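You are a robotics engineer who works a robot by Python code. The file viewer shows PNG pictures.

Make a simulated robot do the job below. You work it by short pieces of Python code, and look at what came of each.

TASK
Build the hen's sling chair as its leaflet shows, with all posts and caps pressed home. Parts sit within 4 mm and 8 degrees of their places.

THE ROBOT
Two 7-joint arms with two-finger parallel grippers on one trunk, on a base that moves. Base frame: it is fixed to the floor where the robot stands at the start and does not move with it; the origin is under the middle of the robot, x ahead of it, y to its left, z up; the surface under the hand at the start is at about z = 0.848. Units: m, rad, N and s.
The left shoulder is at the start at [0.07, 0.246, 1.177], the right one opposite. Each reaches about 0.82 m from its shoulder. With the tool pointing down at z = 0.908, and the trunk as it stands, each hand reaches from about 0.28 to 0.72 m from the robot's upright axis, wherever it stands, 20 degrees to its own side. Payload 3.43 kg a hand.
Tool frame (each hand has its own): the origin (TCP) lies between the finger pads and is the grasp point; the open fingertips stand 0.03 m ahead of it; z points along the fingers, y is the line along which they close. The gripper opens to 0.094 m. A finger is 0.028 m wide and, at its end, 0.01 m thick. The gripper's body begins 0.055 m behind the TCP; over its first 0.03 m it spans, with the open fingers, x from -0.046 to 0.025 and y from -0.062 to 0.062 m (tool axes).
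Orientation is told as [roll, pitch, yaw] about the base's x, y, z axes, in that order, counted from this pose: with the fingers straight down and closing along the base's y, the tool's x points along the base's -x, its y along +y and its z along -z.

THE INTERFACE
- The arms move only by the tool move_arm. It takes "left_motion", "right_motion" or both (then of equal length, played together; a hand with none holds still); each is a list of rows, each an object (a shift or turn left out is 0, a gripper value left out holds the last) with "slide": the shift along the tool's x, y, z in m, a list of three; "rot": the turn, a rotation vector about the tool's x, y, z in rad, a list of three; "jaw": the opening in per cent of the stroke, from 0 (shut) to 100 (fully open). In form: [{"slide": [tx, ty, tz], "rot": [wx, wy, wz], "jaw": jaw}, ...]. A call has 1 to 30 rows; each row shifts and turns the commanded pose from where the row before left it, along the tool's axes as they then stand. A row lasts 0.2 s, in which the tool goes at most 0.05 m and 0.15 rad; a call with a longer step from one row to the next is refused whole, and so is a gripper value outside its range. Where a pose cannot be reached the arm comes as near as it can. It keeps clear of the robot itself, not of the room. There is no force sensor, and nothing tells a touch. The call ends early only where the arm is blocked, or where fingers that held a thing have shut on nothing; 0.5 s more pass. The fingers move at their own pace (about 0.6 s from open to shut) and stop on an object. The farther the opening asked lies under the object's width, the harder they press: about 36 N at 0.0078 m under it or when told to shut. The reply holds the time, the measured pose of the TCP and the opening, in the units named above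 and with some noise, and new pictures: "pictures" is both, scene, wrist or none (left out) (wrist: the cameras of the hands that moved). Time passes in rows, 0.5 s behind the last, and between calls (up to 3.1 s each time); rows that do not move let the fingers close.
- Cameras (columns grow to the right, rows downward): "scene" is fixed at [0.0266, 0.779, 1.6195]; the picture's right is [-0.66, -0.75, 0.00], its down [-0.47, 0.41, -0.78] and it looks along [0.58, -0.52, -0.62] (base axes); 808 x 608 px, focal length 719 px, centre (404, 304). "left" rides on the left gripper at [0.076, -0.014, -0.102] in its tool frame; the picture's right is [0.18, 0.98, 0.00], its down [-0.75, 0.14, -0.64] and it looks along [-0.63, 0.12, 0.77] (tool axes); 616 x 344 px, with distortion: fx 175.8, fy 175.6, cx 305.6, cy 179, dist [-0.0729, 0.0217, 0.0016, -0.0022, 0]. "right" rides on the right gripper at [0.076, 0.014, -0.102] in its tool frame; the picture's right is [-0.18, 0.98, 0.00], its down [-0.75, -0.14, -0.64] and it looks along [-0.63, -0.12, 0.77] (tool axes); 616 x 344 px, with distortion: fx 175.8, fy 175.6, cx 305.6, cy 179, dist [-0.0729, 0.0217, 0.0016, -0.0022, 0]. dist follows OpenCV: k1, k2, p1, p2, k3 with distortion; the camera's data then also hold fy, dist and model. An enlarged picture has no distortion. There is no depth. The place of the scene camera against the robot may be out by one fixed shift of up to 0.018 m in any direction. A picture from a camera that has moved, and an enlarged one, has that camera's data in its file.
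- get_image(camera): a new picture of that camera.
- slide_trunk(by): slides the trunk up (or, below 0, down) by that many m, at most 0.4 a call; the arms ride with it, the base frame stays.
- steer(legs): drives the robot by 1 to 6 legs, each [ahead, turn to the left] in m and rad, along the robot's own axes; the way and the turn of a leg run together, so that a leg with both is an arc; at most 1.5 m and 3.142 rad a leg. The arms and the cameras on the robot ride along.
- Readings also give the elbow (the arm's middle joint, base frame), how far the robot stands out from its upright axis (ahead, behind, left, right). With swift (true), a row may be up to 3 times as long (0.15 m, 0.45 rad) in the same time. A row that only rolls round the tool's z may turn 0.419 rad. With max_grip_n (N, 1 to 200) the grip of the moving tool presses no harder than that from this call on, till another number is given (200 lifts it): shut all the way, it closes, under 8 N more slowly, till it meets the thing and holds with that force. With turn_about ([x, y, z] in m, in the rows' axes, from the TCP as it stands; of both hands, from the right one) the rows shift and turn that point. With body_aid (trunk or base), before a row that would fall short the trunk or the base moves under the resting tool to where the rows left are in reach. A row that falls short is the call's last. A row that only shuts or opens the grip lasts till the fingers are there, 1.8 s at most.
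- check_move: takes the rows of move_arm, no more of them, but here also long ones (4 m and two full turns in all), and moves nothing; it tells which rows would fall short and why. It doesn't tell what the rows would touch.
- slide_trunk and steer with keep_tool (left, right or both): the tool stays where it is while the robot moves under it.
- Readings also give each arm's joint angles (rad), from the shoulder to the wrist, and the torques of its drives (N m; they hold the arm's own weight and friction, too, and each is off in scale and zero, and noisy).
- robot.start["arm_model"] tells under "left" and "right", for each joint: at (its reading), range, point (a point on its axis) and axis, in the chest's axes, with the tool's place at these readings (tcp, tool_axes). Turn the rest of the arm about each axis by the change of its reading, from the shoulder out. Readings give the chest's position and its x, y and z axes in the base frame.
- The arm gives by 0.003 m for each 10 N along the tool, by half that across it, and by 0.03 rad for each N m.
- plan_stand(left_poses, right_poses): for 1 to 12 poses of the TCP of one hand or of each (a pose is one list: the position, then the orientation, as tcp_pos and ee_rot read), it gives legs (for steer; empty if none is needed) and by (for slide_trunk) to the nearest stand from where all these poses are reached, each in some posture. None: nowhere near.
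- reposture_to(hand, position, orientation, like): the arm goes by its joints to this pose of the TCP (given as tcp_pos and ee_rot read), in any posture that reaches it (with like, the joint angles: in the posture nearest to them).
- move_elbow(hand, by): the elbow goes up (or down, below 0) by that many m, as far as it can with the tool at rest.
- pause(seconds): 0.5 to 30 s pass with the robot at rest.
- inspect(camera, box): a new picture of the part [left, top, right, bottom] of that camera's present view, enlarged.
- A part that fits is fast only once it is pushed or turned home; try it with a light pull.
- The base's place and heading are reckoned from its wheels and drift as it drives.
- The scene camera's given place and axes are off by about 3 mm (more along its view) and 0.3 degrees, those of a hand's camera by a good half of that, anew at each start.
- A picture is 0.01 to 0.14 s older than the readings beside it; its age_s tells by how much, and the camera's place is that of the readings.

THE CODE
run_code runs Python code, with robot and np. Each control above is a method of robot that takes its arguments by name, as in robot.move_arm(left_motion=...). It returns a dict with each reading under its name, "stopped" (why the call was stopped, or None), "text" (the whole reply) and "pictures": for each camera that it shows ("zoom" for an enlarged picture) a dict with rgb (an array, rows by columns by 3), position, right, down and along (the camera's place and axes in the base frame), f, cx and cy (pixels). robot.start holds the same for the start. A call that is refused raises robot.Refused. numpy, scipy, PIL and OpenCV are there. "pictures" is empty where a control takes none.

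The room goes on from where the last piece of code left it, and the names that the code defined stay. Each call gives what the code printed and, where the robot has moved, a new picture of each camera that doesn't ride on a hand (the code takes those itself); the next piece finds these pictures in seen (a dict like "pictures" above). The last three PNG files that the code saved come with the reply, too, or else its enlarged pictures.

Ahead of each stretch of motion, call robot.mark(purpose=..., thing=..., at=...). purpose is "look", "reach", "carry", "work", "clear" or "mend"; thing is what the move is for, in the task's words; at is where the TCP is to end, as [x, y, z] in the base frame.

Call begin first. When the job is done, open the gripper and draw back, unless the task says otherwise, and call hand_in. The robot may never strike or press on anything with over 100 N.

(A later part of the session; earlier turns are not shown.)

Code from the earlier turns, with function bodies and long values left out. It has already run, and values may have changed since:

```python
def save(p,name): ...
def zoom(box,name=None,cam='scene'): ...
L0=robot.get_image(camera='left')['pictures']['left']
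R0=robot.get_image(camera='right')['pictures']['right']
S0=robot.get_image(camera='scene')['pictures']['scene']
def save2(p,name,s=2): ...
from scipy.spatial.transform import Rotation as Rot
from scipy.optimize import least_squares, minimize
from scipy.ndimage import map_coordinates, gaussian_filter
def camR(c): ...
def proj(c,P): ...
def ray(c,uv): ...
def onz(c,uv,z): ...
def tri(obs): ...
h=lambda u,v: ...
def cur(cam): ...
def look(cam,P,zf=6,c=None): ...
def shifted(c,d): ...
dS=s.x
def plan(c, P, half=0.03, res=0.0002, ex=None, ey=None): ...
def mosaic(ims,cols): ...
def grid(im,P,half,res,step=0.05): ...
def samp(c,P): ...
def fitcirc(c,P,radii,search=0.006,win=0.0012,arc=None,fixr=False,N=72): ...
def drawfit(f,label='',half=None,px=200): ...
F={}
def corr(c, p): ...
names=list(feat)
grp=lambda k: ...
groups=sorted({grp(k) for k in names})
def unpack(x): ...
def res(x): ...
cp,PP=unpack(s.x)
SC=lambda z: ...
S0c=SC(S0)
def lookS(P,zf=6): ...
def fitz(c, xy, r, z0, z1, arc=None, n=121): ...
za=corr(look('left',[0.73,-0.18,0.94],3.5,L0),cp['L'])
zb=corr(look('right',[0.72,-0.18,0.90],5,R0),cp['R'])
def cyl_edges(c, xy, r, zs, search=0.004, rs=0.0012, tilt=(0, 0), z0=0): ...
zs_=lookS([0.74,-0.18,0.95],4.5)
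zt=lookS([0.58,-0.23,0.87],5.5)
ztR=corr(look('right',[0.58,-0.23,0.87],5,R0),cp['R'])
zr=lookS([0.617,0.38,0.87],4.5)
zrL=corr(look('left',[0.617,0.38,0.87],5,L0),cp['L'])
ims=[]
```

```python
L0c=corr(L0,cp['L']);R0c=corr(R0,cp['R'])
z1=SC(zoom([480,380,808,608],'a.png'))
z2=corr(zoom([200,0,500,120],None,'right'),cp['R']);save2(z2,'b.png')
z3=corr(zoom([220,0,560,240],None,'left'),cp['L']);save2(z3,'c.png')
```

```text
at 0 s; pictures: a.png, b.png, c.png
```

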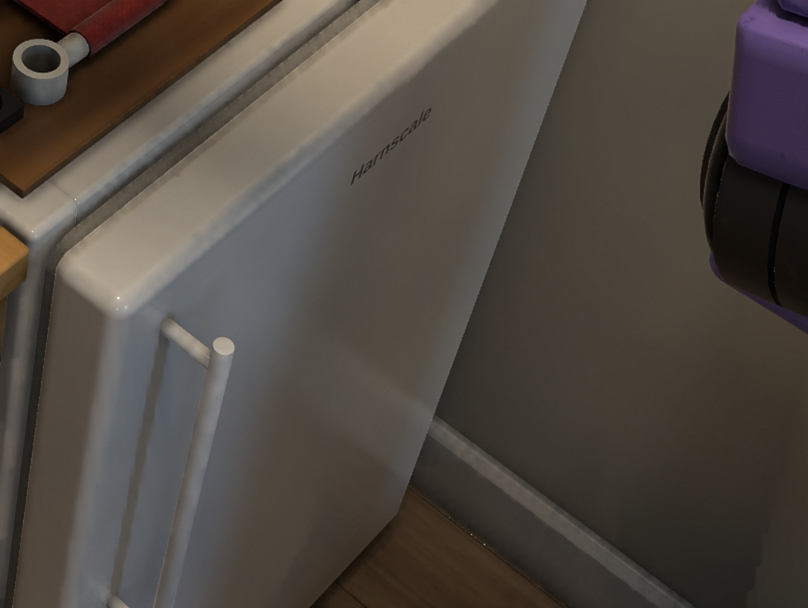

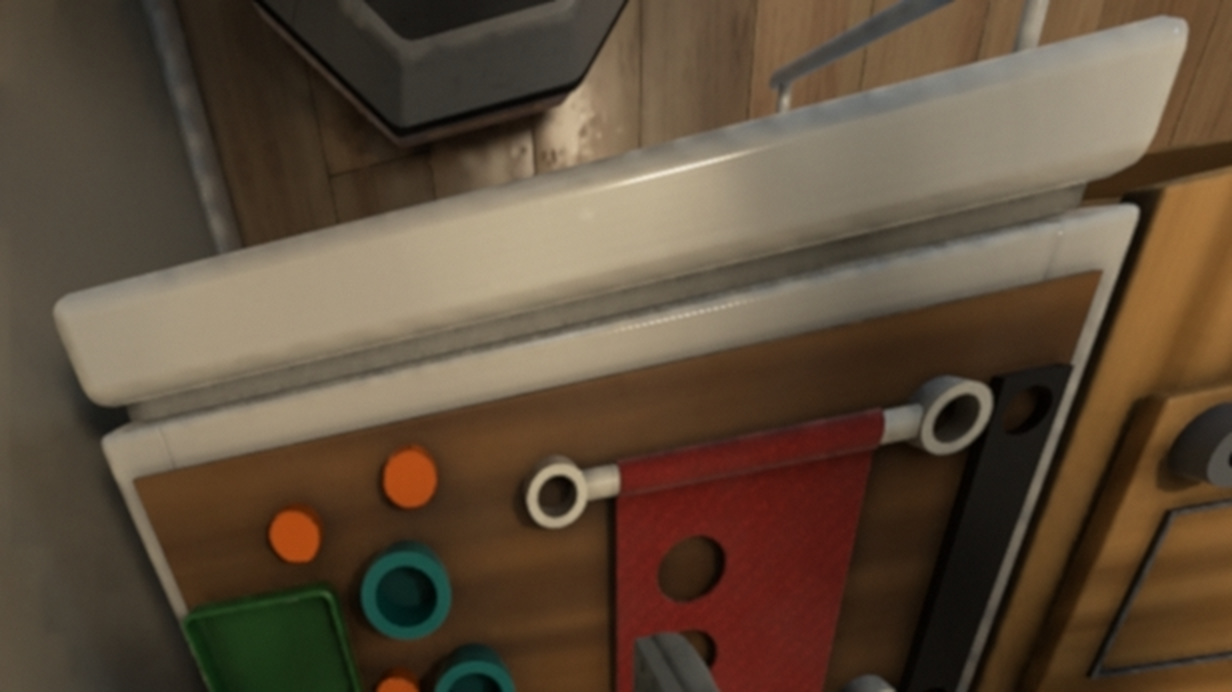

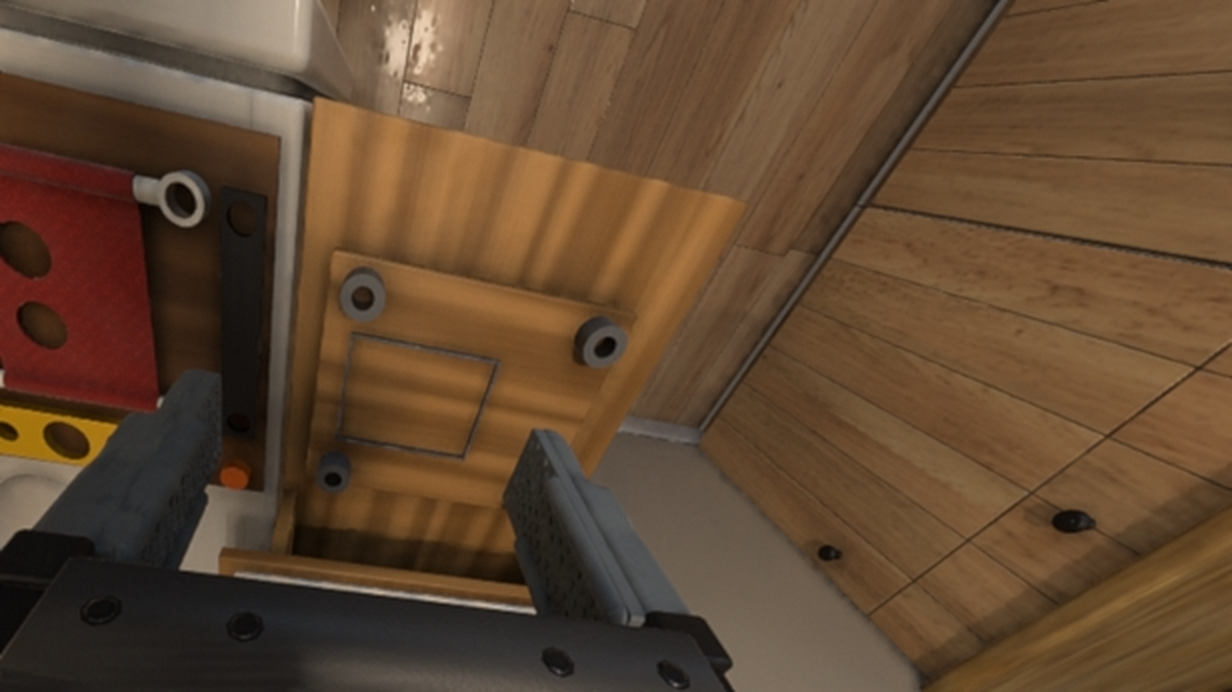

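```python
print('skirting',onz(z1,(412,484),0),onz(z1,(560,597),0),onz(z2,h(180,10),0),onz(z2,h(243,245),0))
print('base corners',[onz(z2,h(*p),0.12) for p in [(400,145),(575,95),(258,5),(628,5)]])
print('handle', tri([(z1,(168,325)),(z2,h(1025,55))]), tri([(z1,(223,347)),(z2,h(1060,-20))]))
for x in (0.28,0.29,0.30): 
    d=ray(z1,(223,347)); print(z1['position']+d*(x-z1['position'][0])/d[0])
print('door front',onz(z2,h(1170,15),0.85),onz(z2,h(62,300),0.85))
print('left cabinet',onz(z3,h(700,440),0.0),onz(z3,h(1000,5),0.0),onz(z3,h(1000,5),0.1))
print('table',onz(z3,h(315,98),0.85),onz(z3,h(747,204),0.85))
print('ledge',tri([(S0c,(355,262)),(z3,h(219,556)),(R0c,h(897,388))]))
print('leaflet bottom right',tri([(S0c,(341,259)),(z3,h(236,577)),(R0c,h(915,399))]))
for x in (0.85,0.9,0.95,1.0):
    d=ray(S0c,(266,63)); print(S0c['position']+d*(x-S0c['position'][0])/d[0])
print('roll top',[onz(L0c,h(280,469),z) for z in (1.05,1.08,1.1)])
AM=robot.start['arm_model']
def fk(hand,q,pts=False):
    m=AM[hand]; R=np.eye(3); t=np.zeros(3); ps=[];ax=[]
    for i in range(7):
        a=np.array(m['axis'][i]);a/=np.linalg.norm(a);p=np.array(m['point'][i])
        ps.append(R@p+t);ax.append(R@a)
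        Ri=Rot.from_rotvec(a*(q[i]-m['at'][i])).as_matrix()
        t=t+R@(p-Ri@p);R=R@Ri
    P=R@np.array(m['tcp'])+t; T=R@np.array(m['tool_axes']).T
    return (P,T,np.array(ps),np.array(ax)) if pts else (P,T)
P,T,ps,ax=fk('left',AM['left']['at'],True)
print(np.linalg.norm(ps[3]-ps[1]),np.linalg.norm(ps[5]-ps[3]),np.linalg.norm(P-ps[5]))
for q4 in (0.035,0.15,0.3,0.5,0.8):
    q=np.array(AM['left']['at']);q[3]=q4;ps=fk('left',q,True)[2];print(q4,np.linalg.norm(ps[5]-ps[1]))
poses=[[0.74,-0.259,1.0,0,0,0],[0.7076,0.529,1.0,0,0,0],[0.58,-0.18,0.89,0,0,0],[0.742,0.211,0.885,0,0,0],[0.465,-0.12,0.885,0,0,0]]
print(robot.plan_stand(left_poses=poses)['text'])
print(robot.plan_stand(right_poses=poses)['text'])
```

```text
skirting [ 0.3689 -0.3546  0.    ] [ 0.2047 -0.3561  0.    ] [ 0.0815 -0.3533  0.    ] [ 0.3054 -0.3548  0.    ]
base corners [array([ 0.2585, -0.1079,  0.12  ]), array([0.2552, 0.1051, 0.12  ]), array([ 0.1212, -0.2414,  0.12  ]), array([0.1966, 0.1667, 0.12  ])]
handle (array([0.3493, 0.2102, 0.7936]), array([0.001, 0.001])) (array([0.3217, 0.2081, 0.8046]), array([0.0076, 0.0076]))
[0.28   0.2721 0.9008]
[0.29   0.2529 0.8727]
[0.3    0.2337 0.8447]
door front [0.3518 0.2329 0.85  ] [ 0.3541 -0.2817  0.85  ]
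left cabinet [0.9785 1.4497 0.    ] [0.0374 1.4254 0.    ] [0.0665 1.3396 0.1   ]
table [0.4118 0.2632 0.85  ] [0.4114 0.6083 0.85  ]
ledge (array([0.7508, 0.2211, 0.981 ]), array([0.0006, 0.0013, 0.0011]))
leaflet bottom right (array([0.7614, 0.2403, 0.993 ]), array([0.0024, 0.0025, 0.0001]))
[0.85   0.2749 1.279 ]
[0.9    0.2451 1.258 ]
[0.95   0.2153 1.237 ]
[1.     0.1854 1.216 ]
roll top [array([ 0.9043, -0.0633,  1.05  ]), array([ 0.8465, -0.0195,  1.08  ]), array([0.808 , 0.0098, 1.1   ])]
0.2909897936354469 0.33574916232211205 0.1900001315789018
0.035 0.6248506472415623
0.15 0.626609914445004
0.3 0.6258078726649965
0.5 0.6192970250106311
0.8 0.5980286423673574
legs: None
by: None
legs: None
by: None
at 0 s; pictures: scene
```

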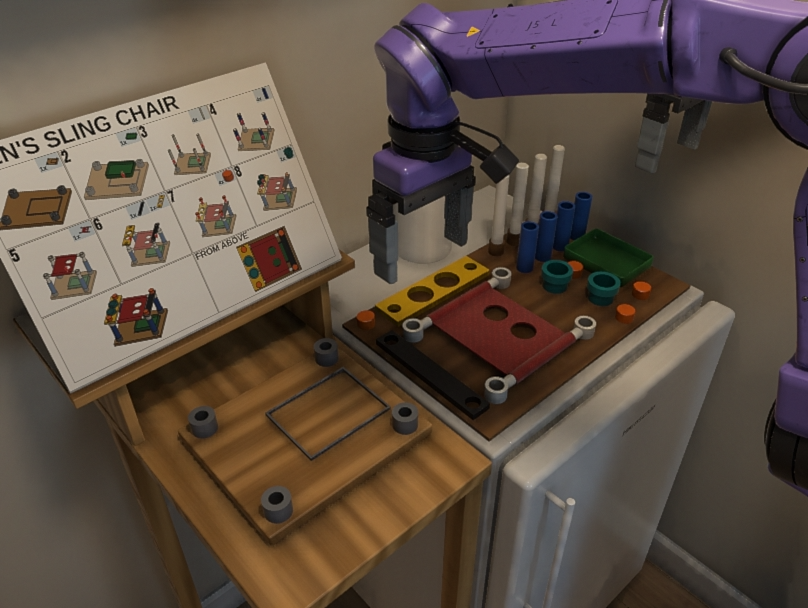

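```python
d=ray(z1,(430,432)); Pk=z1['position']+d*(-0.355-z1['position'][1])/d[1]; print('skirting top',Pk,onz(z1,(439,418),Pk[2]))
T0=np.diag([-1.,1,-1])
def ori(yaw,tilt=0,roll=0):
    # degrees; tilt>0: fingers point outward (away from the camera's side)
    return (Rot.from_euler('z',yaw,degrees=True)*Rot.from_euler('y',-tilt,degrees=True)*Rot.from_euler('x',roll,degrees=True)).as_matrix()@T0
def rpy2R(e): return Rot.from_euler('xyz',e).as_matrix()@T0
def R2rpy(R): return Rot.from_matrix(R@T0).as_euler('xyz')
def ik(hand,P,R,q0,w=1e-2):
    rg=np.array(AM[hand]['range']); q0=np.clip(q0,rg[:,0]+.021,rg[:,1]-.021)
    def f(q):
        p,T=fk(hand,q); return np.r_[(p-P)*10,Rot.from_matrix(T@R.T).as_rotvec(),w*(q-q0)]
    s=least_squares(f,q0,bounds=(rg[:,0]+.02,rg[:,1]-.02)); return s.x,np.linalg.norm(s.fun[:6])
TH=np.radians(-36); Rb=Rot.from_euler('z',TH).as_matrix(); cb=np.array([0.03,0,1.177])
qL=np.array(AM['left']['at'])
for nm,P,R in [('tray',[.517,-.23,.893],ori(-90)),('trayP',[.617,.32,.906],ori(0)),('post1',[.74,-.105,1.0],ori(-25,25)),('post4',[.74,-.259,1.0],ori(-30,25)),('post4u',[.74,-.259,1.05],ori(-30,25)),
   ('C',[.7075,.318,1.01],ori(25,25)),('D',[.7075,.529,1.01],ori(40,25)),('Du',[.7075,.529,1.15],ori(40,25)),('A',[.526,.529,1.01],ori(45,25)),('B',[.526,.318,1.0],ori(30,25)),('Bu',[.526,.318,1.15],ori(30,25)),('Bv',[.526,.318,1.0],ori(30,0)),
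   ('sling',[.578,.037,.887],ori(-90)),('slingP',[.617,.394,1.08],ori(-90)),('black',[.584,.215,.887],ori(0)),('yel',[.73,.068,.887],ori(-90)),('yelP',[.617,.529,1.07],ori(0)),('cap4',[.74,.211,.885],ori(10,35)),('cap1',[.465,-.12,.887],ori(-10))]:
    q,e=ik('left',Rb.T@(np.array(P)-cb),Rb.T@R,qL); ps=fk('left',q,True)[2]; print(nm,q.round(2),round(e,4),'elbow',(Rb@ps[3]+cb).round(3))
qR=np.array(AM['right']['at'])
for P,yaw in [([0.27,-0.08,1.10],40),([0.30,-0.06,1.13],40),([0.27,-0.04,1.13],40)]:
    q0=qR.copy();q0[1]=-0.05
    q,e=ik('right',np.array(P)-[0,0,1.177],ori(yaw),q0,w=np.array([1,3,.3,.3,1,.5,.2])*1e-2); ps=fk('right',q,True)[2]
    print(P,q.round(3),round(e,4),'elbow',ps[3],'world',(Rb@ps[3]+cb).round(3),'tcp world',Rb@(np.array(P)-[0,0,1.177])+cb)
```

```text
skirting top [ 0.3703 -0.355   0.0897] [ 0.3732 -0.3754  0.0897]
tray [ 2.24 -0.27  0.17  1.54  0.25 -0.78 -0.46] 0.0002 elbow [ 0.375 -0.047  1.326]
trayP [ 2.64  0.6  -0.88  1.84  0.26 -0.63 -0.31] 0.0002 elbow [0.439 0.232 1.367]
post1 [ 2.37 -0.03 -0.23  1.53  0.47 -0.51 -0.06] 0.0002 elbow [0.409 0.025 1.365]
post4 [ 2.07 -0.23 -0.23  0.98  0.54 -0.81  0.26] 0.0001 elbow [ 0.409 -0.043  1.289]
post4u [ 2.15 -0.22 -0.23  0.97  0.55 -0.92  0.3 ] 0.0001 elbow [ 0.402 -0.036  1.31 ]
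C [ 2.67  0.33 -0.9   1.86  0.44 -0.37 -0.04] 0.0002 elbow [0.411 0.171 1.406]
D [ 2.68  0.74 -1.19  1.36  0.46 -0.62  0.01] 0.0002 elbow [0.436 0.275 1.348]
Du [ 2.86  0.58 -1.26  1.24  0.38 -0.98  0.24] 0.0001 elbow [0.396 0.264 1.392]
A [ 2.95  0.47 -1.55  1.98  0.85 -0.39 -0.68] 0.0006 elbow [0.363 0.257 1.417]
B [ 2.95  0.1  -1.12  2.49  1.14 -0.13 -0.98] 0.0175 elbow [0.318 0.162 1.455]
Bu [ 2.95 -0.37 -1.28  2.37  0.73 -0.79 -0.21] 0.0003 elbow [0.237 0.059 1.451]
Bv [ 2.86  0.21 -1.13  2.21  0.48 -0.75 -0.02] 0.0002 elbow [0.354 0.174 1.44 ]
sling [ 2.48  0.36 -0.15  2.03 -0.33 -0.49 -0.74] 0.0003 elbow [0.447 0.132 1.371]
slingP [ 2.95  0.41 -1.14  1.68  0.34 -1.18 -1.81] 0.0004 elbow [0.364 0.236 1.424]
black [ 2.55  0.42 -0.67  2.07  0.32 -0.43 -0.22] 0.0003 elbow [0.441 0.172 1.378]
yel [ 2.21  0.51 -0.12  1.4  -0.05 -0.87 -0.99] 0.0002 elbow [0.494 0.145 1.303]
yelP [ 2.95  0.72 -1.34  1.25  0.43 -1.36 -0.41] 0.0001 elbow [0.393 0.304 1.37 ]
cap4 [ 2.37  0.5  -0.51  1.85  0.08  0.23 -0.09] 0.0004 elbow [0.475 0.169 1.336]
cap1 [ 2.47 -0.38  0.09  2.05  0.72 -0.51  0.35] 0.0002 elbow [ 0.319 -0.042  1.369]
[0.27, -0.08, 1.1] [ 2.947  0.45   0.888  2.403 -0.175 -1.215  0.81 ] 0.0005 elbow [ 0.1405 -0.3515  0.262 ] world [-0.063 -0.367  1.439] tcp world [ 0.2014 -0.2234  1.1   ]
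[0.3, -0.06, 1.13] [ 2.947  0.363  0.88   2.236 -0.065 -1.3    0.743] 0.0004 elbow [ 0.1422 -0.3278  0.2699] world [-0.048 -0.349  1.447] tcp world [ 0.2374 -0.2249  1.13  ]
[0.27, -0.04, 1.13] [ 2.947  0.346  0.986  2.265 -0.039 -1.289  0.837] 0.0004 elbow [ 0.1401 -0.3213  0.2723] world [-0.045 -0.342  1.449] tcp world [ 0.2249 -0.1911  1.13  ]
at 0 s; pictures: none, as the robot has not moved
```

```python
for P,yaw in [([0.32,-0.07,1.02],42),([0.32,-0.06,1.0],42),([0.31,-0.07,0.98],42)]:
    q0=qR.copy();q0[1]=-0.15
    q,e=ik('right',np.array(P)-[0,0,1.177],ori(yaw),q0,w=np.array([1,3,.3,.3,1,.5,.2])*1e-2); ps=fk('right',q,True)[2]
    print(P,q.round(3),round(e,4),'elbow',ps[3],'world',(Rb@ps[3]+cb).round(3),'tcp world',Rb@(np.array(P)-[0,0,1.177])+cb)
    print('  way',[(fk('right',qR+(q-qR)*t,True)[2][3][1].round(3),fk('right',qR+(q-qR)*t)[0].round(2)) for t in (0.25,.5,.75)])
```

```text
[0.32, -0.07, 1.02] [ 2.947 -0.024  0.63   2.314  0.045 -0.769  0.213] 0.0002 elbow [ 0.1492 -0.2218  0.279 ] world [ 0.02  -0.267  1.456] tcp world [ 0.2477 -0.2447  1.02  ]
  way [(np.float64(-0.257), array([ 0.42, -0.08, -0.03])), (np.float64(-0.246), array([ 0.39, -0.07, -0.08])), (np.float64(-0.234), array([ 0.36, -0.06, -0.12]))]
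[0.32, -0.06, 1.0] [ 2.939 -0.145  0.626  2.298  0.173 -0.691  0.089] 0.0 elbow [ 0.1505 -0.1873  0.2734] world [ 0.042 -0.24   1.45 ] tcp world [ 0.2536 -0.2366  1.    ]
  way [(np.float64(-0.249), array([ 0.42, -0.07, -0.04])), (np.float64(-0.228), array([ 0.39, -0.06, -0.09])), (np.float64(-0.208), array([ 0.36, -0.05, -0.13]))]
[0.31, -0.07, 0.98] [ 2.909 -0.158  0.616  2.351  0.135 -0.593  0.066] 0.0 elbow [ 0.1585 -0.184   0.2702] world [ 0.05  -0.242  1.447] tcp world [ 0.2397 -0.2388  0.98  ]
  way [(np.float64(-0.248), array([ 0.42, -0.07, -0.04])), (np.float64(-0.226), array([ 0.39, -0.06, -0.1 ])), (np.float64(-0.205), array([ 0.35, -0.06, -0.15]))]
at 0 s; pictures: none, as the robot has not moved
```

```python
Pp=[0.32,-0.06,1.0]
robot.mark(purpose='clear',thing='right arm, away from the parts and the wall',at=Pp)
r=robot.reposture_to(hand='right',position=Pp,orientation=[0,0,float(np.radians(42))],like=[2.92,-0.12,0.62,2.298,0.16,-0.69,0.09])
print(r['text'])
```

```text
clock: 1.7
left_tcp_pos: [0.4922, 0.3214, 1.2004]
left_ee_rot: [0.0, -0.001, 0.002]
left_grip_width: 0.0939
left_joint angles: [2.889, -0.038, -0.239, 1.6, 0.557, -1.553, 0.208]
left_joint torques: [11.6, -0.92, -0.45, -7.13, 0.01, 0.14, -0.04]
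left_elbow: [0.1706, 0.2425, 1.45]
right_tcp_pos: [0.3201, -0.0589, 0.9996]
right_ee_rot: [0.003, -0.001, 0.735]
right_grip_width: 0.0941
right_joint angles: [2.932, -0.134, 0.628, 2.299, 0.154, -0.693, 0.106]
right_joint torques: [6.97, 4.82, -0.26, -5.76, 0.01, -0.19, 0.1]
right_elbow: [0.1539, -0.1908, 1.4476]
trunk travel left (down, up): [-0.757, 0.083]
robot x, y, heading: [-0.003, -0.0011, -0.004]
stands out: [0.54, 0.272, 0.383, 0.309]
chest position: [0.0008, -0.0, 1.1765]
chest axes: [[1.0, -0.0001, -0.0003], [0.0001, 1.0, 0.0001], [0.0003, -0.0001, 1.0]]
at 2 s; pictures: scene
```

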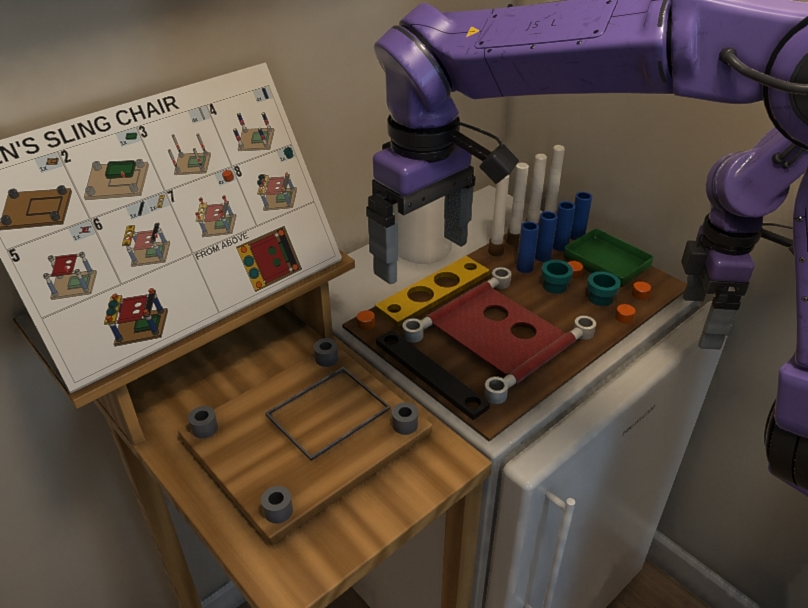

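```python
L1=cur('left');R1=cur('right');print(L1['position'],L0['position'],L1['along'],L0['along'],L1['right'],L0['right'])
save2(R1,'a.png')
R1c=corr(R1,cp['R'])
zq=corr(look('right',[0.49,-0.01,0.865],4,R1c),cp['R']);save2(zq,'b.png')
zq2=lookS([0.53,0.14,0.865],6);save(zq2,'c.png')
```

```text
[0.4155 0.3067 1.3039] [0.4151 0.3068 1.3041] [ 0.6309  0.1186 -0.7667] [ 0.6311  0.1186 -0.7666] [-0.1842  0.9828  0.0004] [-0.1842  0.9828  0.0004]
at 2 s; pictures: a.png, b.png, c.png
```

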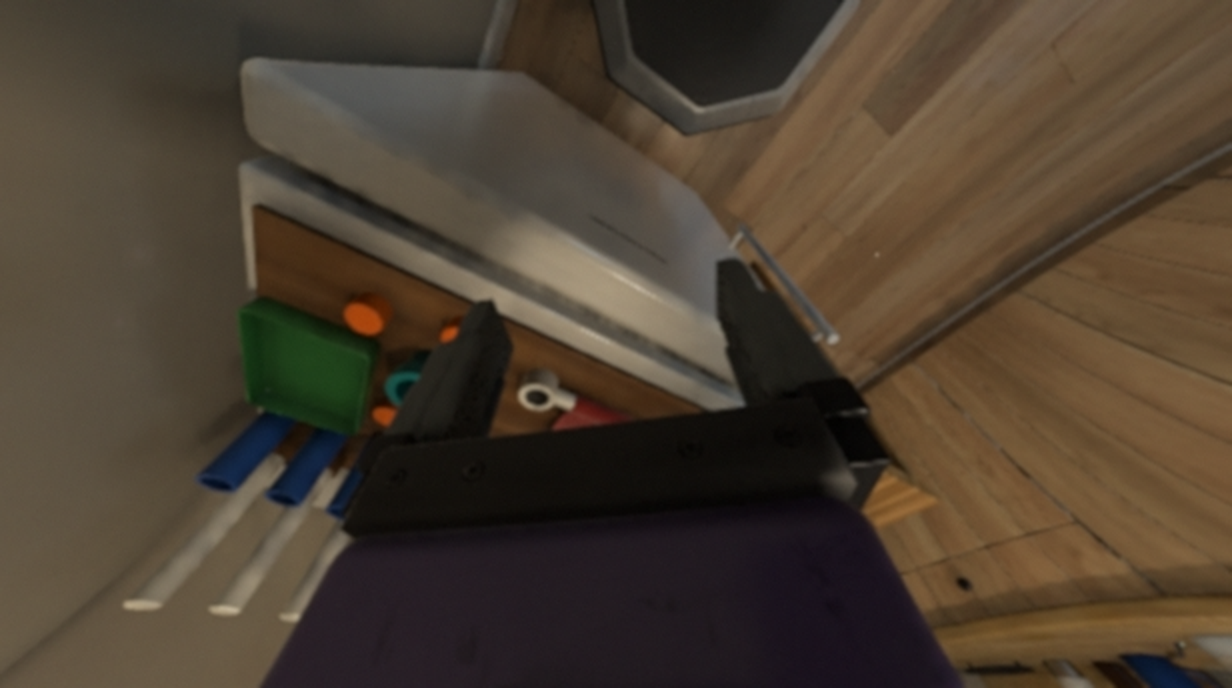

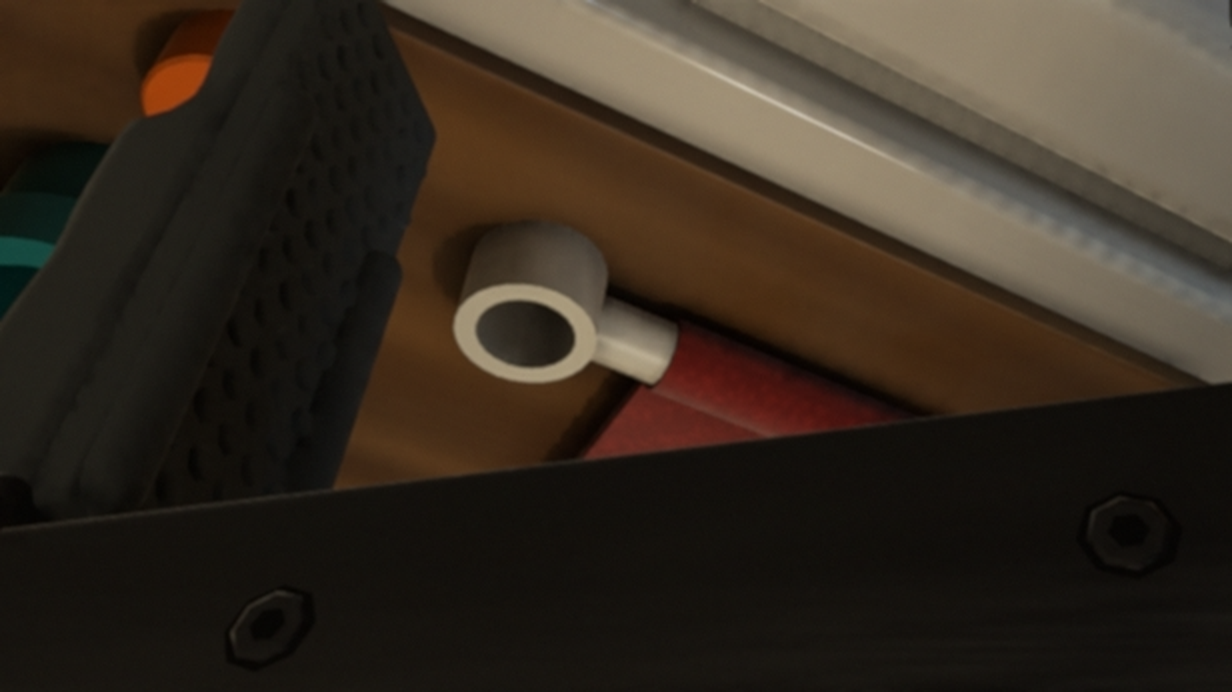

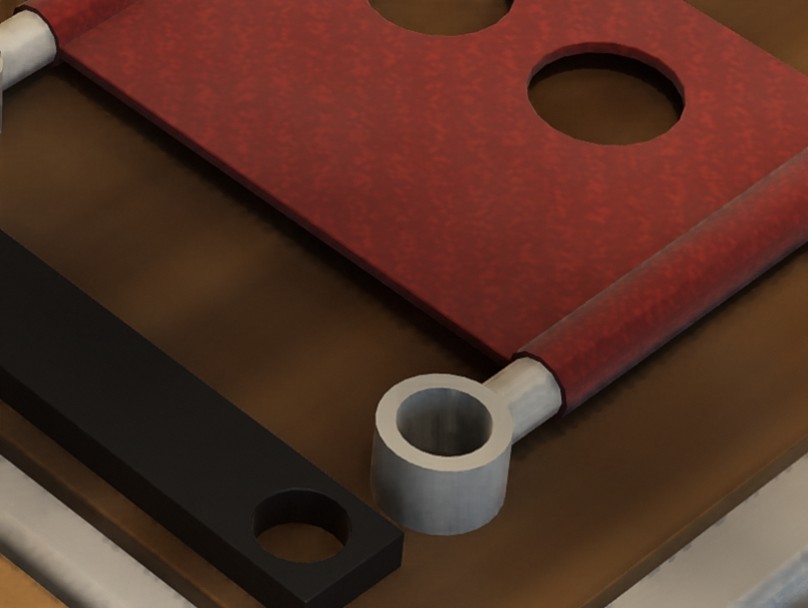

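```python
RAD={'sock':[0.0182,0.0094],'ring':[0.0167,0.0116],'sl':[0.0156,0.0114],'cup':[0.0266,0.0188],'cap':[0.0149],'yh':[0.0117],'yc':[0.0232],'bh':[0.0118]}
def nrm(c,uv): return np.array([(uv[0]-c['cx'])/c['f'],(uv[1]-c['cy'])/c['f']])
def bare(c): return {k:v for k,v in c.items() if k not in('rgb','_f')}
VIEWS=[]
for ch,c in (('S',shifted(S0,dS)),('L',L0),('R',R0)):
    VIEWS.append(dict(ch=ch,c=bare(c),ep=0,obs={k:nrm(f['c'],f['uv']) for (k,cc),f in F.items() if cc==ch}))
ODO=np.zeros(3); EP=0
def odo(c,o):
    c=dict(c); Rz=Rot.from_euler('z',o[2]).as_matrix(); c['position']=Rz@c['position']+[o[0],o[1],0]
    for k in('right','down','along'): c[k]=Rz@c[k]
    return c
def world(ch,c):
    if ch=='S': return SC(c)
    c=corr(c,cp[ch]); return odo(c,ODO) if EP else c
NM={'S':'scene','L':'left','R':'right'}
def observe(ch,keys,search=0.005,show=None,thr=0.12):
    raw=cur(NM[ch]); c=world(ch,raw); obs={}; ims=[]
    for k in keys:
        q=(PP[k]-c['position'])@camR(c).T; u,v=proj(c,PP[k]); H,W=raw['rgb'].shape[:2]
        if q[2]<0.03 or not(8<u<W-8 and 8<v<H-8): continue
        rr=RAD[k.rstrip("'")[:-1]]; ring=PP[k]+rr[0]*1.5*np.array([[np.cos(t),np.sin(t),0] for t in np.linspace(0,6.28,16)]); ext=np.ptp(proj(c,ring),axis=0)
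        zf=max(1.2,min(6,W/ext[0]/1.1,H/ext[1]/1.1))
        z=world(ch,look(NM[ch],PP[k],zf,c))
        try: f=fitcirc(z,PP[k],rr,search)
        except Exception as e: continue
        ok=f['med']<thr and f['n']>0.8*72*len(rr) and abs(f['r']-rr).max()<0.0006
        print(ch,k,((f['P']-PP[k])[:2]*1e3).round(2),(f['r']*1e3).round(2),round(f['med'],3),f['n'],'' if ok else 'REJ')
        ims.append(drawfit(f,k+('' if ok else ' X')))
        if ok: obs[k]=nrm(z,f['uv'])
    if show and ims: save(mosaic(ims,6),show)
    return dict(ch=ch,c=bare(shifted(raw,dS) if ch=='S' else raw),ep=EP,obs=obs)
VIEWS.append(observe('R',['ring1','cap2','sl3','sl4']))
robot.mark(purpose='reach',thing='green tray',at=[0.517,-0.2305,0.893])
r=robot.steer(legs=[[0.03,0.0],[0.0,float(TH)]])
print(r['text']); last=r
```

```text
R ring1 [0.91 4.12] [16.72 11.5 ] 0.057 143 
R cap2 [1.34 4.03] [14.98] 0.07 72 
R sl3 [0.61 4.46] [15.52 11.24] 0.11 142 
R sl4 [0.82 4.67] [15.53 11.29] 0.107 143 
clock: 4.9
left_tcp_pos: [0.6165, -0.0172, 1.1996]
left_ee_rot: [-0.001, -0.001, -0.609]
left_grip_width: 0.0939
left_joint angles: [2.889, -0.038, -0.239, 1.6, 0.555, -1.552, 0.208]
left_joint torques: [11.4, -0.8, -0.1, -7.42, 0.05, 0.07, -0.01]
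left_elbow: [0.3053, 0.0999, 1.4508]
right_tcp_pos: [0.259, -0.232, 0.9995]
right_ee_rot: [0.0, 0.002, 0.123]
right_grip_width: 0.0941
right_joint angles: [2.93, -0.134, 0.627, 2.299, 0.152, -0.691, 0.106]
right_joint torques: [7.5, 5.13, -0.46, -5.42, -0.02, -0.17, 0.15]
right_elbow: [0.0472, -0.2442, 1.4501]
trunk travel left (down, up): [-0.757, 0.083]
robot x, y, heading: [0.0307, -0.0011, -0.608]
stands out: [0.539, 0.272, 0.383, 0.309]
chest position: [0.0309, 0.0009, 1.1754]
chest axes: [[0.8203, -0.5719, -0.0001], [0.5719, 0.8203, -0.0003], [0.0002, 0.0002, 1.0]]
at 5 s; pictures: scene, 120_zoom.png, 121_zoom.png, 122_zoom.png
```

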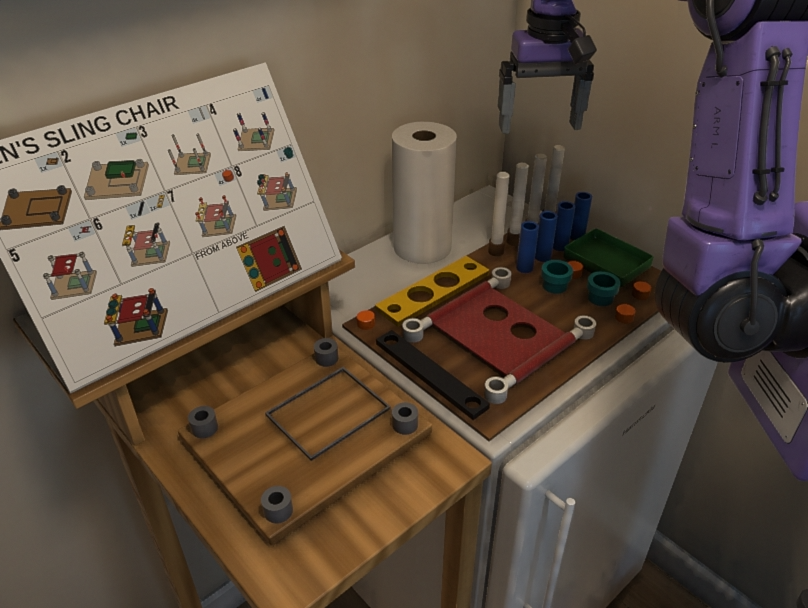

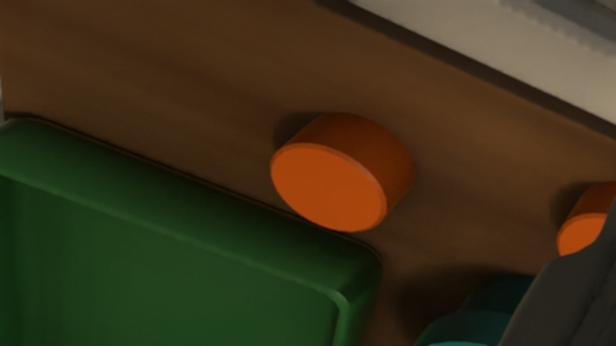

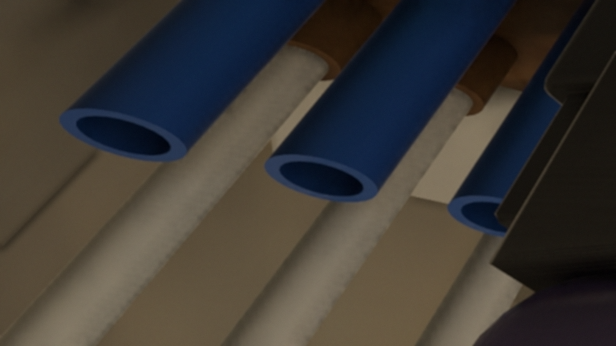

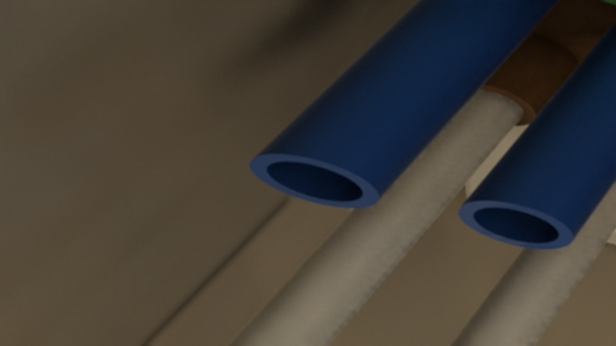

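```python
EP=1
save2(cur('left'),'a.png');save2(cur('right'),'b.png')
vL=observe('L',names,0.012,'c.png'); vR=observe('R',names,0.012)
```

```text
L sockC [-10.81 -12.7 ] [18.21  9.52] 0.199 76 REJ
L ring1 [-0.46 11.69] [16.62 11.57] 0.036 144 
L ring3 [ 1.44 10.4 ] [16.13 11.45] 0.258 91 REJ
L ring4 [-0.89 12.18] [16.5  11.74] 0.189 66 REJ
L sl1 [ 3.08 12.2 ] [15.71 11.13] 0.27 71 REJ
L sl2 [ 2.75 11.81] [15.48 11.57] 0.199 68 REJ
L sl3 [ 5.25 11.98] [15.44 11.17] 0.292 60 REJ
L sl4 [9.68 9.82] [15.73 11.08] 0.217 51 REJ
L cup1 [ 1.22 12.93] [26.65 18.78] 0.039 143 
L cup2 [7.44 9.8 ] [26.34 18.34] 0.209 65 REJ
L cap1 [ 1.39 11.5 ] [14.86] 0.036 66 
L cap2 [ 2.66 12.29] [14.86] 0.039 69 
L cap3 [ 1.54 13.35] [14.51] 0.145 29 REJ
L cap4 [-12.89   7.76] [14.42] 0.056 44 REJ
L yh1 [-3.7   9.72] [11.88] 0.141 21 REJ
L yh2 [-6.17 12.58] [11.55] 0.285 22 REJ
L yc1 [-2.44 12.07] [22.53] 0.147 32 REJ
L yc2 [-10.85  11.84] [23.6] 0.313 27 REJ
L bh2 [-6.97  5.61] [11.64] 0.172 27 REJ
R sockB [-10.24   7.68] [17.89  9.22] 0.236 58 REJ
R sockC [ 0.47 12.3 ] [17.63  9.57] 0.199 52 REJ
R sockD [-3.94 12.26] [17.66  9.46] 0.306 70 REJ
R ring1 [ -0.62 -11.75] [16.59 11.64] 0.281 53 REJ
R ring2 [ 2.45 11.49] [16.8  11.68] 0.248 58 REJ
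R ring3 [ 9.55 -0.01] [16.35 11.62] 0.131 10 REJ
R ring4 [ 0.16 12.82] [16.54 11.76] 0.29 61 REJ
R sl1 [12.31  8.25] [15.34 11.82] 0.0 3 REJ
R sl2 [  0.88 511.86] [523.57 518.38] 0.0 4 REJ
R sl3 [10.06  1.26] [15.69 11.4 ] 0.0 1 REJ
R sl4 [-10.91  10.9 ] [15.6  11.57] 0.0 2 REJ
R cup1 [-11.83  -9.57] [26.11 18.63] 0.328 49 REJ
R cup2 [ -6.68 -11.37] [26.28 18.55] 0.245 56 REJ
R cap1 [-10.55  -0.32] [14.49] 0.201 27 REJ
R cap2 [11.13  9.38] [15.25] 0.206 14 REJ
R cap3 [ 4.32 10.84] [14.27] 0.138 23 REJ
R cap4 [ -3.16 -10.79] [15.2] 0.301 38 REJ
R yh1 [-4.34  1.83] [11.88] 0.0 1 REJ
R yh2 [-8.54 -3.63] [11.87] 0.162 18 REJ
R yc1 [11.52 13.16] [23.4] 0.091 8 REJ
R yc2 [-1.64  6.54] [31.36] 0.16 10 REJ
R bh1 [ 6.31 -9.94] [11.99] 0.152 72 REJ
R bh2 [11.36  0.69] [11.72] 0.165 35 REJ
at 5 s; pictures: a.png, b.png, c.png
```

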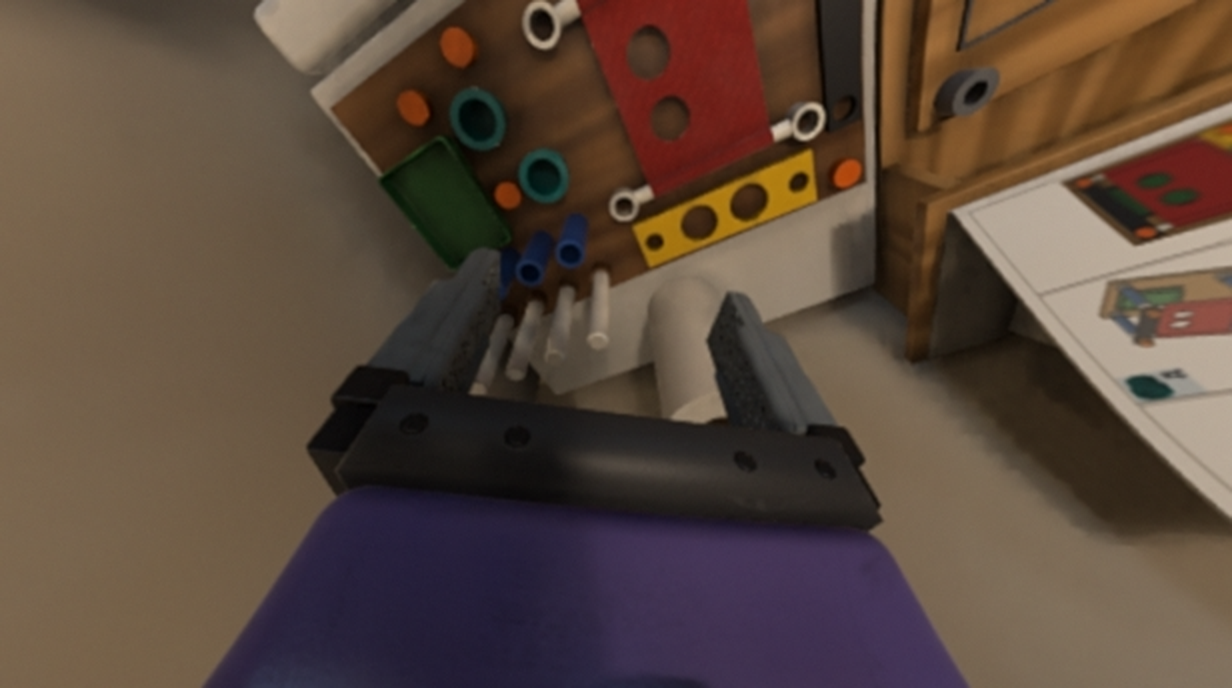

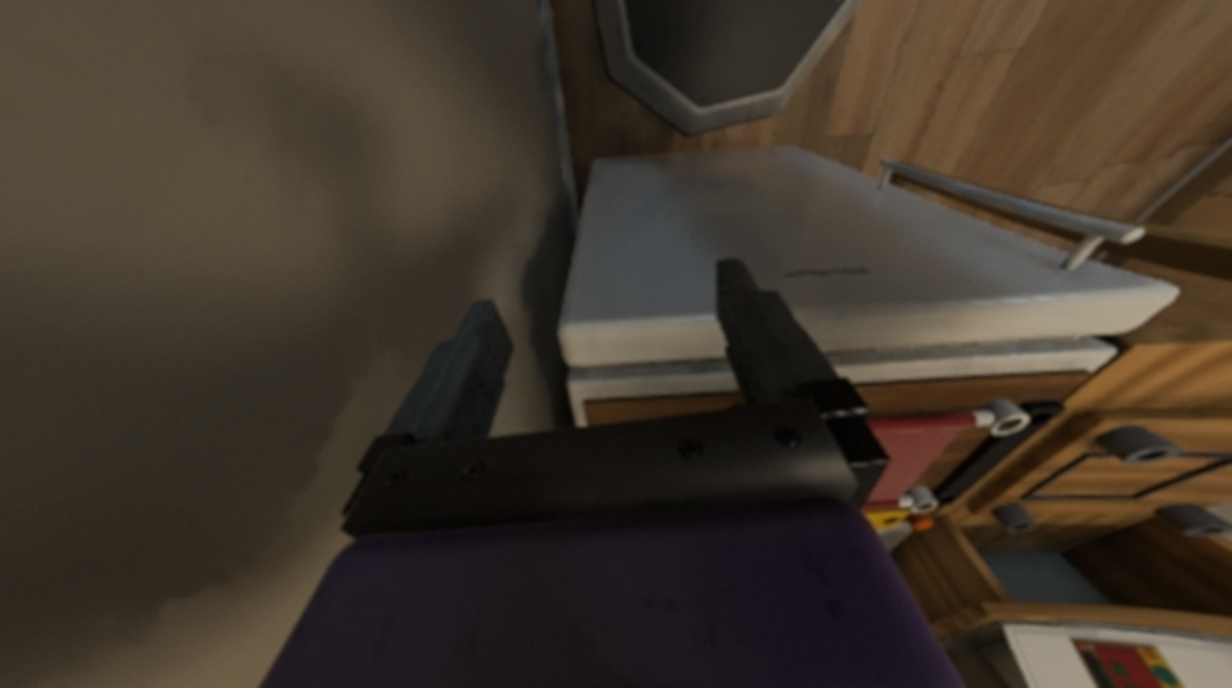

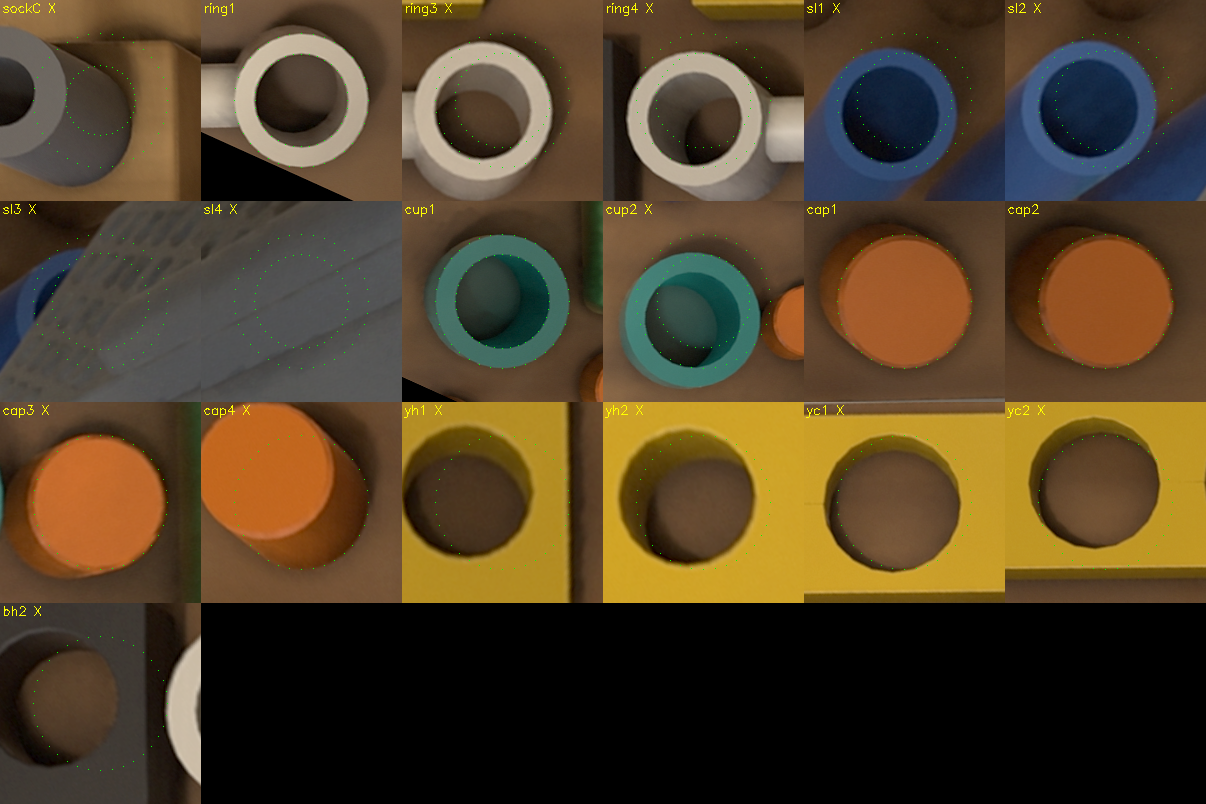

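```python
ODO=np.array([0.001,-0.003,-0.019])
vL=observe('L',[k for k in names if k not in('sl3','sl4')],0.005); vR=observe('R',['sockB','sockC','sockD','ring2','ring4'],0.012,'c.png',0.2)
VIEWS+=[vL,vR]
def BA(verbose=True):
    global cp,ODO
    nv=len(VIEWS); ng=len(groups)
    def unpack(x):
        c={ch:x[6*i:6*i+6] for i,ch in enumerate('SLR')}; o=x[18:21]; zs=dict(zip(groups,x[21:21+ng])); i=21+ng
        xy=x[i:i+2*len(names)].reshape(-1,2); vp=x[i+2*len(names):].reshape(-1,6)
        return c,o,{k:np.r_[xy[i],zs[grp(k)]] for i,k in enumerate(names)},vp
    def res(x):
        c_,o,Q,vp=unpack(x); out=[]
        for v,p in zip(VIEWS,vp):
            c=corr(corr(v['c'],c_[v['ch']]),p)
            if v['ep'] and v['ch']!='S': c=odo(c,o)
            M=camR(c)
            for k,uv in v['obs'].items():
                if k not in Q: continue
                q=M@(Q[k]-c['position']); out+=list((q[:2]/q[2]-uv)*q[2]/(0.0004 if k.startswith('cap') else 0.0001))
            out+=list(p[:3]/0.0007)+list(p[3:]/0.0025)
        out+=list(c_['S'][:3]/0.01)+list(c_['S'][3:]/0.005)
        for ch in 'LR': out+=list(c_[ch][:3]/0.0017)+list(c_[ch][3:]/0.003)
        return np.array(out)
    x0=np.r_[cp['S'],cp['L'],cp['R'],ODO,[np.mean([PP[k][2] for k in names if grp(k)==g]) for g in groups],np.array([PP[k][:2] for k in names]).ravel(),np.zeros(6*nv)]
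    s=least_squares(res,x0,x_scale=1e-3,loss='soft_l1'); cp,ODO,Q,vp=unpack(s.x)
    if verbose:
        print(np.std(s.fun),np.abs(s.fun).max(),cp,ODO); print(vp*1e3)
        for k in names: print(k,Q[k],((Q[k]-PP[k])*1e3).round(1))
    PP.update(Q)
PP0={k:v.copy() for k,v in PP.items()}
BA()
```

```text
L sockC [-1.2  -1.63] [18.04  9.38] 0.051 143 
L ring1 [-0.05 -0.6 ] [16.62 11.58] 0.035 144 
L ring3 [-0.74 -0.51] [16.71 11.5 ] 0.036 144 
L ring4 [-1.02 -1.25] [16.68 11.54] 0.065 143 
L sl1 [-1.04 -0.08] [15.64 11.35] 0.038 143 
L sl2 [-1.    0.01] [15.63 11.33] 0.038 143 
L cup1 [-0.15 -0.07] [26.65 18.78] 0.039 142 
L cup2 [-0.6  -0.13] [26.64 18.74] 0.038 144 
L cap1 [ 0.18 -0.34] [14.86] 0.035 66 
L cap2 [0.22 0.17] [14.84] 0.047 68 
L cap3 [-0.58  0.11] [14.84] 0.073 71 
L cap4 [-0.86 -1.37] [14.92] 0.041 71 
L yh1 [-1.15 -0.56] [11.63] 0.073 72 
L yh2 [-1.1  -1.32] [11.68] 0.071 72 
L yc1 [-1.1  -0.62] [23.01] 0.09 72 
L yc2 [-0.87 -0.97] [23.05] 0.091 72 
L bh2 [-1.19 -1.25] [11.87] 0.077 71 
R sockB [2.1  2.83] [18.19  9.28] 0.141 131 
R sockC [2.71 2.94] [18.41  9.17] 0.2 124 REJ
R sockD [1.83 2.64] [18.27  9.26] 0.188 126 
R ring2 [2.27 2.16] [17.02 11.49] 0.107 143 
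R ring4 [2.26 1.88] [17.13 11.4 ] 0.125 134 
0.48170383269103134 1.9536227882669983 {'S': array([ 0.    , -0.005 ,  0.0089, -0.0029,  0.0012,  0.0045]), 'L': array([-0.    , -0.0002,  0.0001, -0.0001, -0.0028, -0.0008]), 'R': array([ 0.0008, -0.0025, -0.0028, -0.0003, -0.0008, -0.0021])} [ 0.0004 -0.0011 -0.0194]
[[ 0.0001 -0.0221  0.0325 -0.6427  0.2904  0.8852]
 [-0.0428 -0.6704  0.677  -0.3789 -0.1323  0.0127]
 [ 0.7201  0.023  -0.1313  1.0378  0.7708 -1.0695]
 [-0.4169 -0.018  -0.3823 -0.5383 -2.5194 -0.0882]
 [ 0.0405  0.5764 -0.6502  0.2976 -1.5188 -0.5795]
 [-0.0264 -0.2591  0.2293 -0.6263  0.5391 -0.1348]]
sockA [0.5244 0.5279 0.8958] [-1.9 -1.7  2.1]
sockB [0.5239 0.3177 0.8958] [-2.3 -0.4  2.1]
sockC [0.7041 0.317  0.8958] [-3.3 -0.7  2.1]
sockD [0.7046 0.5274 0.8958] [-3.  -1.9  2.1]
ring1 [ 0.4853 -0.0373  0.8789] [-2.5  1.7  2.1]
ring2 [0.4856 0.1732 0.8789] [-2.2  0.4  2.1]
ring3 [ 0.6657 -0.0376  0.8789] [-3.5  1.4  2.1]
ring4 [0.6659 0.1729 0.8789] [-3.3  0.2  2.1]
sl1 [ 0.6666 -0.1032  0.9472] [-3.7  1.8  1.7]
sl2 [ 0.6666 -0.1544  0.9472] [-3.7  2.   1.7]
sl3 [ 0.6666 -0.2054  0.9472] [-3.7  2.3  1.7]
sl4 [ 0.6667 -0.2566  0.9472] [-3.9  2.7  1.7]
cup1 [ 0.5206 -0.1317  0.895 ] [-2.8  2.2  2. ]
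cup2 [ 0.5953 -0.1007  0.895 ] [-3.2  1.9  2. ]
cap1 [ 0.4627 -0.1179  0.874 ] [-2.5  2.1  2.1]
cap2 [ 0.4805 -0.1914  0.874 ] [-2.6  2.6  2.1]
cap3 [ 0.5965 -0.1543  0.874 ] [-3.3  2.2  2.1]
cap4 [0.7389 0.2107 0.874 ] [-3.5 -0.2  2.1]
yh1 [ 0.7254 -0.0216  0.8688] [-3.9  1.2  2.1]
yh2 [0.7274 0.1587 0.8688] [-3.6  0.1  2.1]
yc1 [0.726  0.0375 0.8688] [-3.8  0.9  2.1]
yc2 [0.7268 0.0997 0.8688] [-3.5  0.5  2.1]
bh1 [0.4912 0.2162 0.8686] [-2.2  0.2  2.3]
bh2 [0.6715 0.2142 0.8686] [-3.3 -0.   2.3]
at 5 s; pictures: c.png
```

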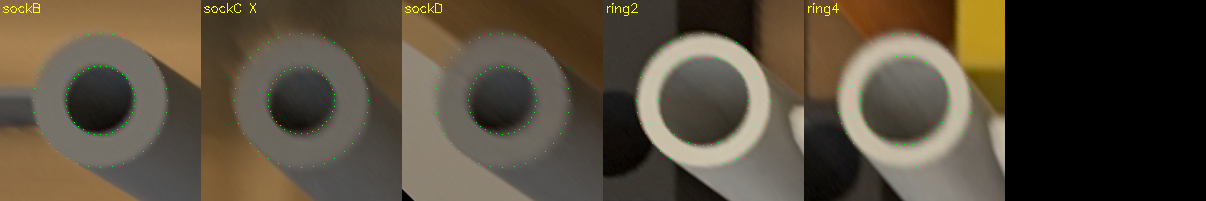

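```python
from scipy.spatial.transform import Slerp
def Rodo(): return Rot.from_euler('z',ODO[2]).as_matrix()
def toW(P,R): return Rodo()@P+[ODO[0],ODO[1],0],Rodo()@R
def toB(P,R): return Rodo().T@(np.array(P)-[ODO[0],ODO[1],0]),Rodo().T@R
CMD=[np.array(last['left_tcp_pos']),rpy2R(last['left_ee_rot'])]; JAW=100.
def cmdW(): return toW(*CMD)
def readW(r=None):
    r=r or last; return toW(np.array(r['left_tcp_pos']),rpy2R(r['left_ee_rot']))
def path(wps,vmax=0.045,wmax=0.135,blend=0.04,v0=0.018,v1=0.012,acc=0.018):
    # wps: world poses after the present one; corners are rounded, the pace eases in and out
    W=[cmdW()]+[(np.array(w[0],float),w[1]) for w in wps]
    bl=[0]+[w[2] if len(w)>2 else blend for w in wps]
    n=len(W); sl=Slerp(np.arange(n),Rot.from_matrix([w[1] for w in W])); Ps=np.array([w[0] for w in W])
    Ls=np.maximum(np.linalg.norm(np.diff(Ps,axis=0),axis=1),1e-6)
    X=np.c_[Ps,np.arange(n)]; D=[X[0]]
    for i in range(1,n-1):
        a=X[i]+(X[i-1]-X[i])*min(.5,bl[i]/Ls[i-1]); b=X[i]+(X[i+1]-X[i])*min(.5,bl[i]/Ls[i])
        p=D[-1]; D+=[p+(a-p)*t for t in np.linspace(0,1,40)[1:]]
        D+=[(1-t)**2*a+2*t*(1-t)*X[i]+t*t*b for t in np.linspace(0,1,30)[1:]]
    p=D[-1]; D+=[p+(X[-1]-p)*t for t in np.linspace(0,1,40)[1:]]; D=np.array(D); D[:,3]=np.clip(D[:,3],0,n-1)
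    Rs=sl(D[:,3]); dl=np.linalg.norm(np.diff(D[:,:3],axis=0),axis=1); da=(Rs[:-1].inv()*Rs[1:]).magnitude()
    ds=np.maximum(dl,da*0.045/wmax)+1e-9; s=np.r_[0,np.cumsum(ds)]; sm=(s[1:]+s[:-1])/2
    v=np.minimum(vmax,np.minimum(np.sqrt((v0*.5)**2+2*acc*sm*v0/0.018),np.sqrt((v1*.5)**2+2*acc*(s[-1]-sm)*v1/0.018)))
    t=np.r_[0,np.cumsum(ds/v)]; N=max(1,int(np.ceil(t[-1]))); tt=np.linspace(0,t[-1],N+1)[1:]
    Y=np.stack([np.interp(tt,t,D[:,j]) for j in range(4)],1)
    return [(y[:3],sl(min(y[3],n-1)).as_matrix()) for y in Y]
def torows(poses,jaws=None):
    P,R=CMD; rows=[]
    for i,(Pw,Rw) in enumerate(poses):
        P2,R2=toB(Pw,Rw); row={'slide':[float(a) for a in R.T@(P2-P)],'rot':[float(a) for a in Rot.from_matrix(R.T@R2).as_rotvec()]}
        if jaws and i in jaws: row['jaw']=float(jaws[i])
        rows.append(row); P,R=P2,R2
    return rows,[P,R]
LOG=[]
def status():
    P,R=readW(); Pc,Rc=cmdW()
    print('t',last['clock'],'stop',last['stopped'],'| tcp',P.round(4),'read-cmd mm',((P-Pc)*1e3).round(1),'mrad',(Rot.from_matrix(R@Rc.T).as_rotvec()*1e3).round(1),'grip',last['left_grip_width'],'\n   q',last['left_joint angles'],'tau',last['left_joint torques'],'chest',last['chest position'][2])
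def play(poses,jaws=None,**kw):
    global CMD,last
    rows,end=torows(poses,jaws); assert len(rows)<=30,len(rows)
    last=robot.move_arm(left_motion=rows,**kw); CMD=end; LOG.append((cmdW(),last)); status()
    if last['stopped']: print(last['text']); raise RuntimeError('stopped')
    return last
pc=lambda w:w/0.094*100
def check(poses):
    print(robot.check_move(left_motion=torows(poses)[0])['text'])
def grip(w,**kw): return play([cmdW()],{0:pc(w)},**kw)
def mark(purpose,thing,P): robot.mark(purpose=purpose,thing=thing,at=[float(round(a,4)) for a in toB(P,np.eye(3))[0]])
def lookC(ch,P,zf=6): return world(ch,look(NM[ch],P,zf,world(ch,cur(NM[ch]))))
S0c=SC(S0)
ims=[]
P=[0.578,-0.228,0.879]
for c in (lookC('S',P,5.5),lookC('L',P,3.5)): ims.append(grid(plan(c,P,0.08,0.00025),P,0.08,0.00025,0.02))
save(mosaic(ims,2),'a.png')
ps=path([([0.514,-0.228,1.0],ori(-90)),([0.514,-0.228,0.935],ori(-90))],blend=0.06); print(len(ps)); check(ps)
```

```text
11
every row is in reach
at 5 s; pictures: scene, a.png
```

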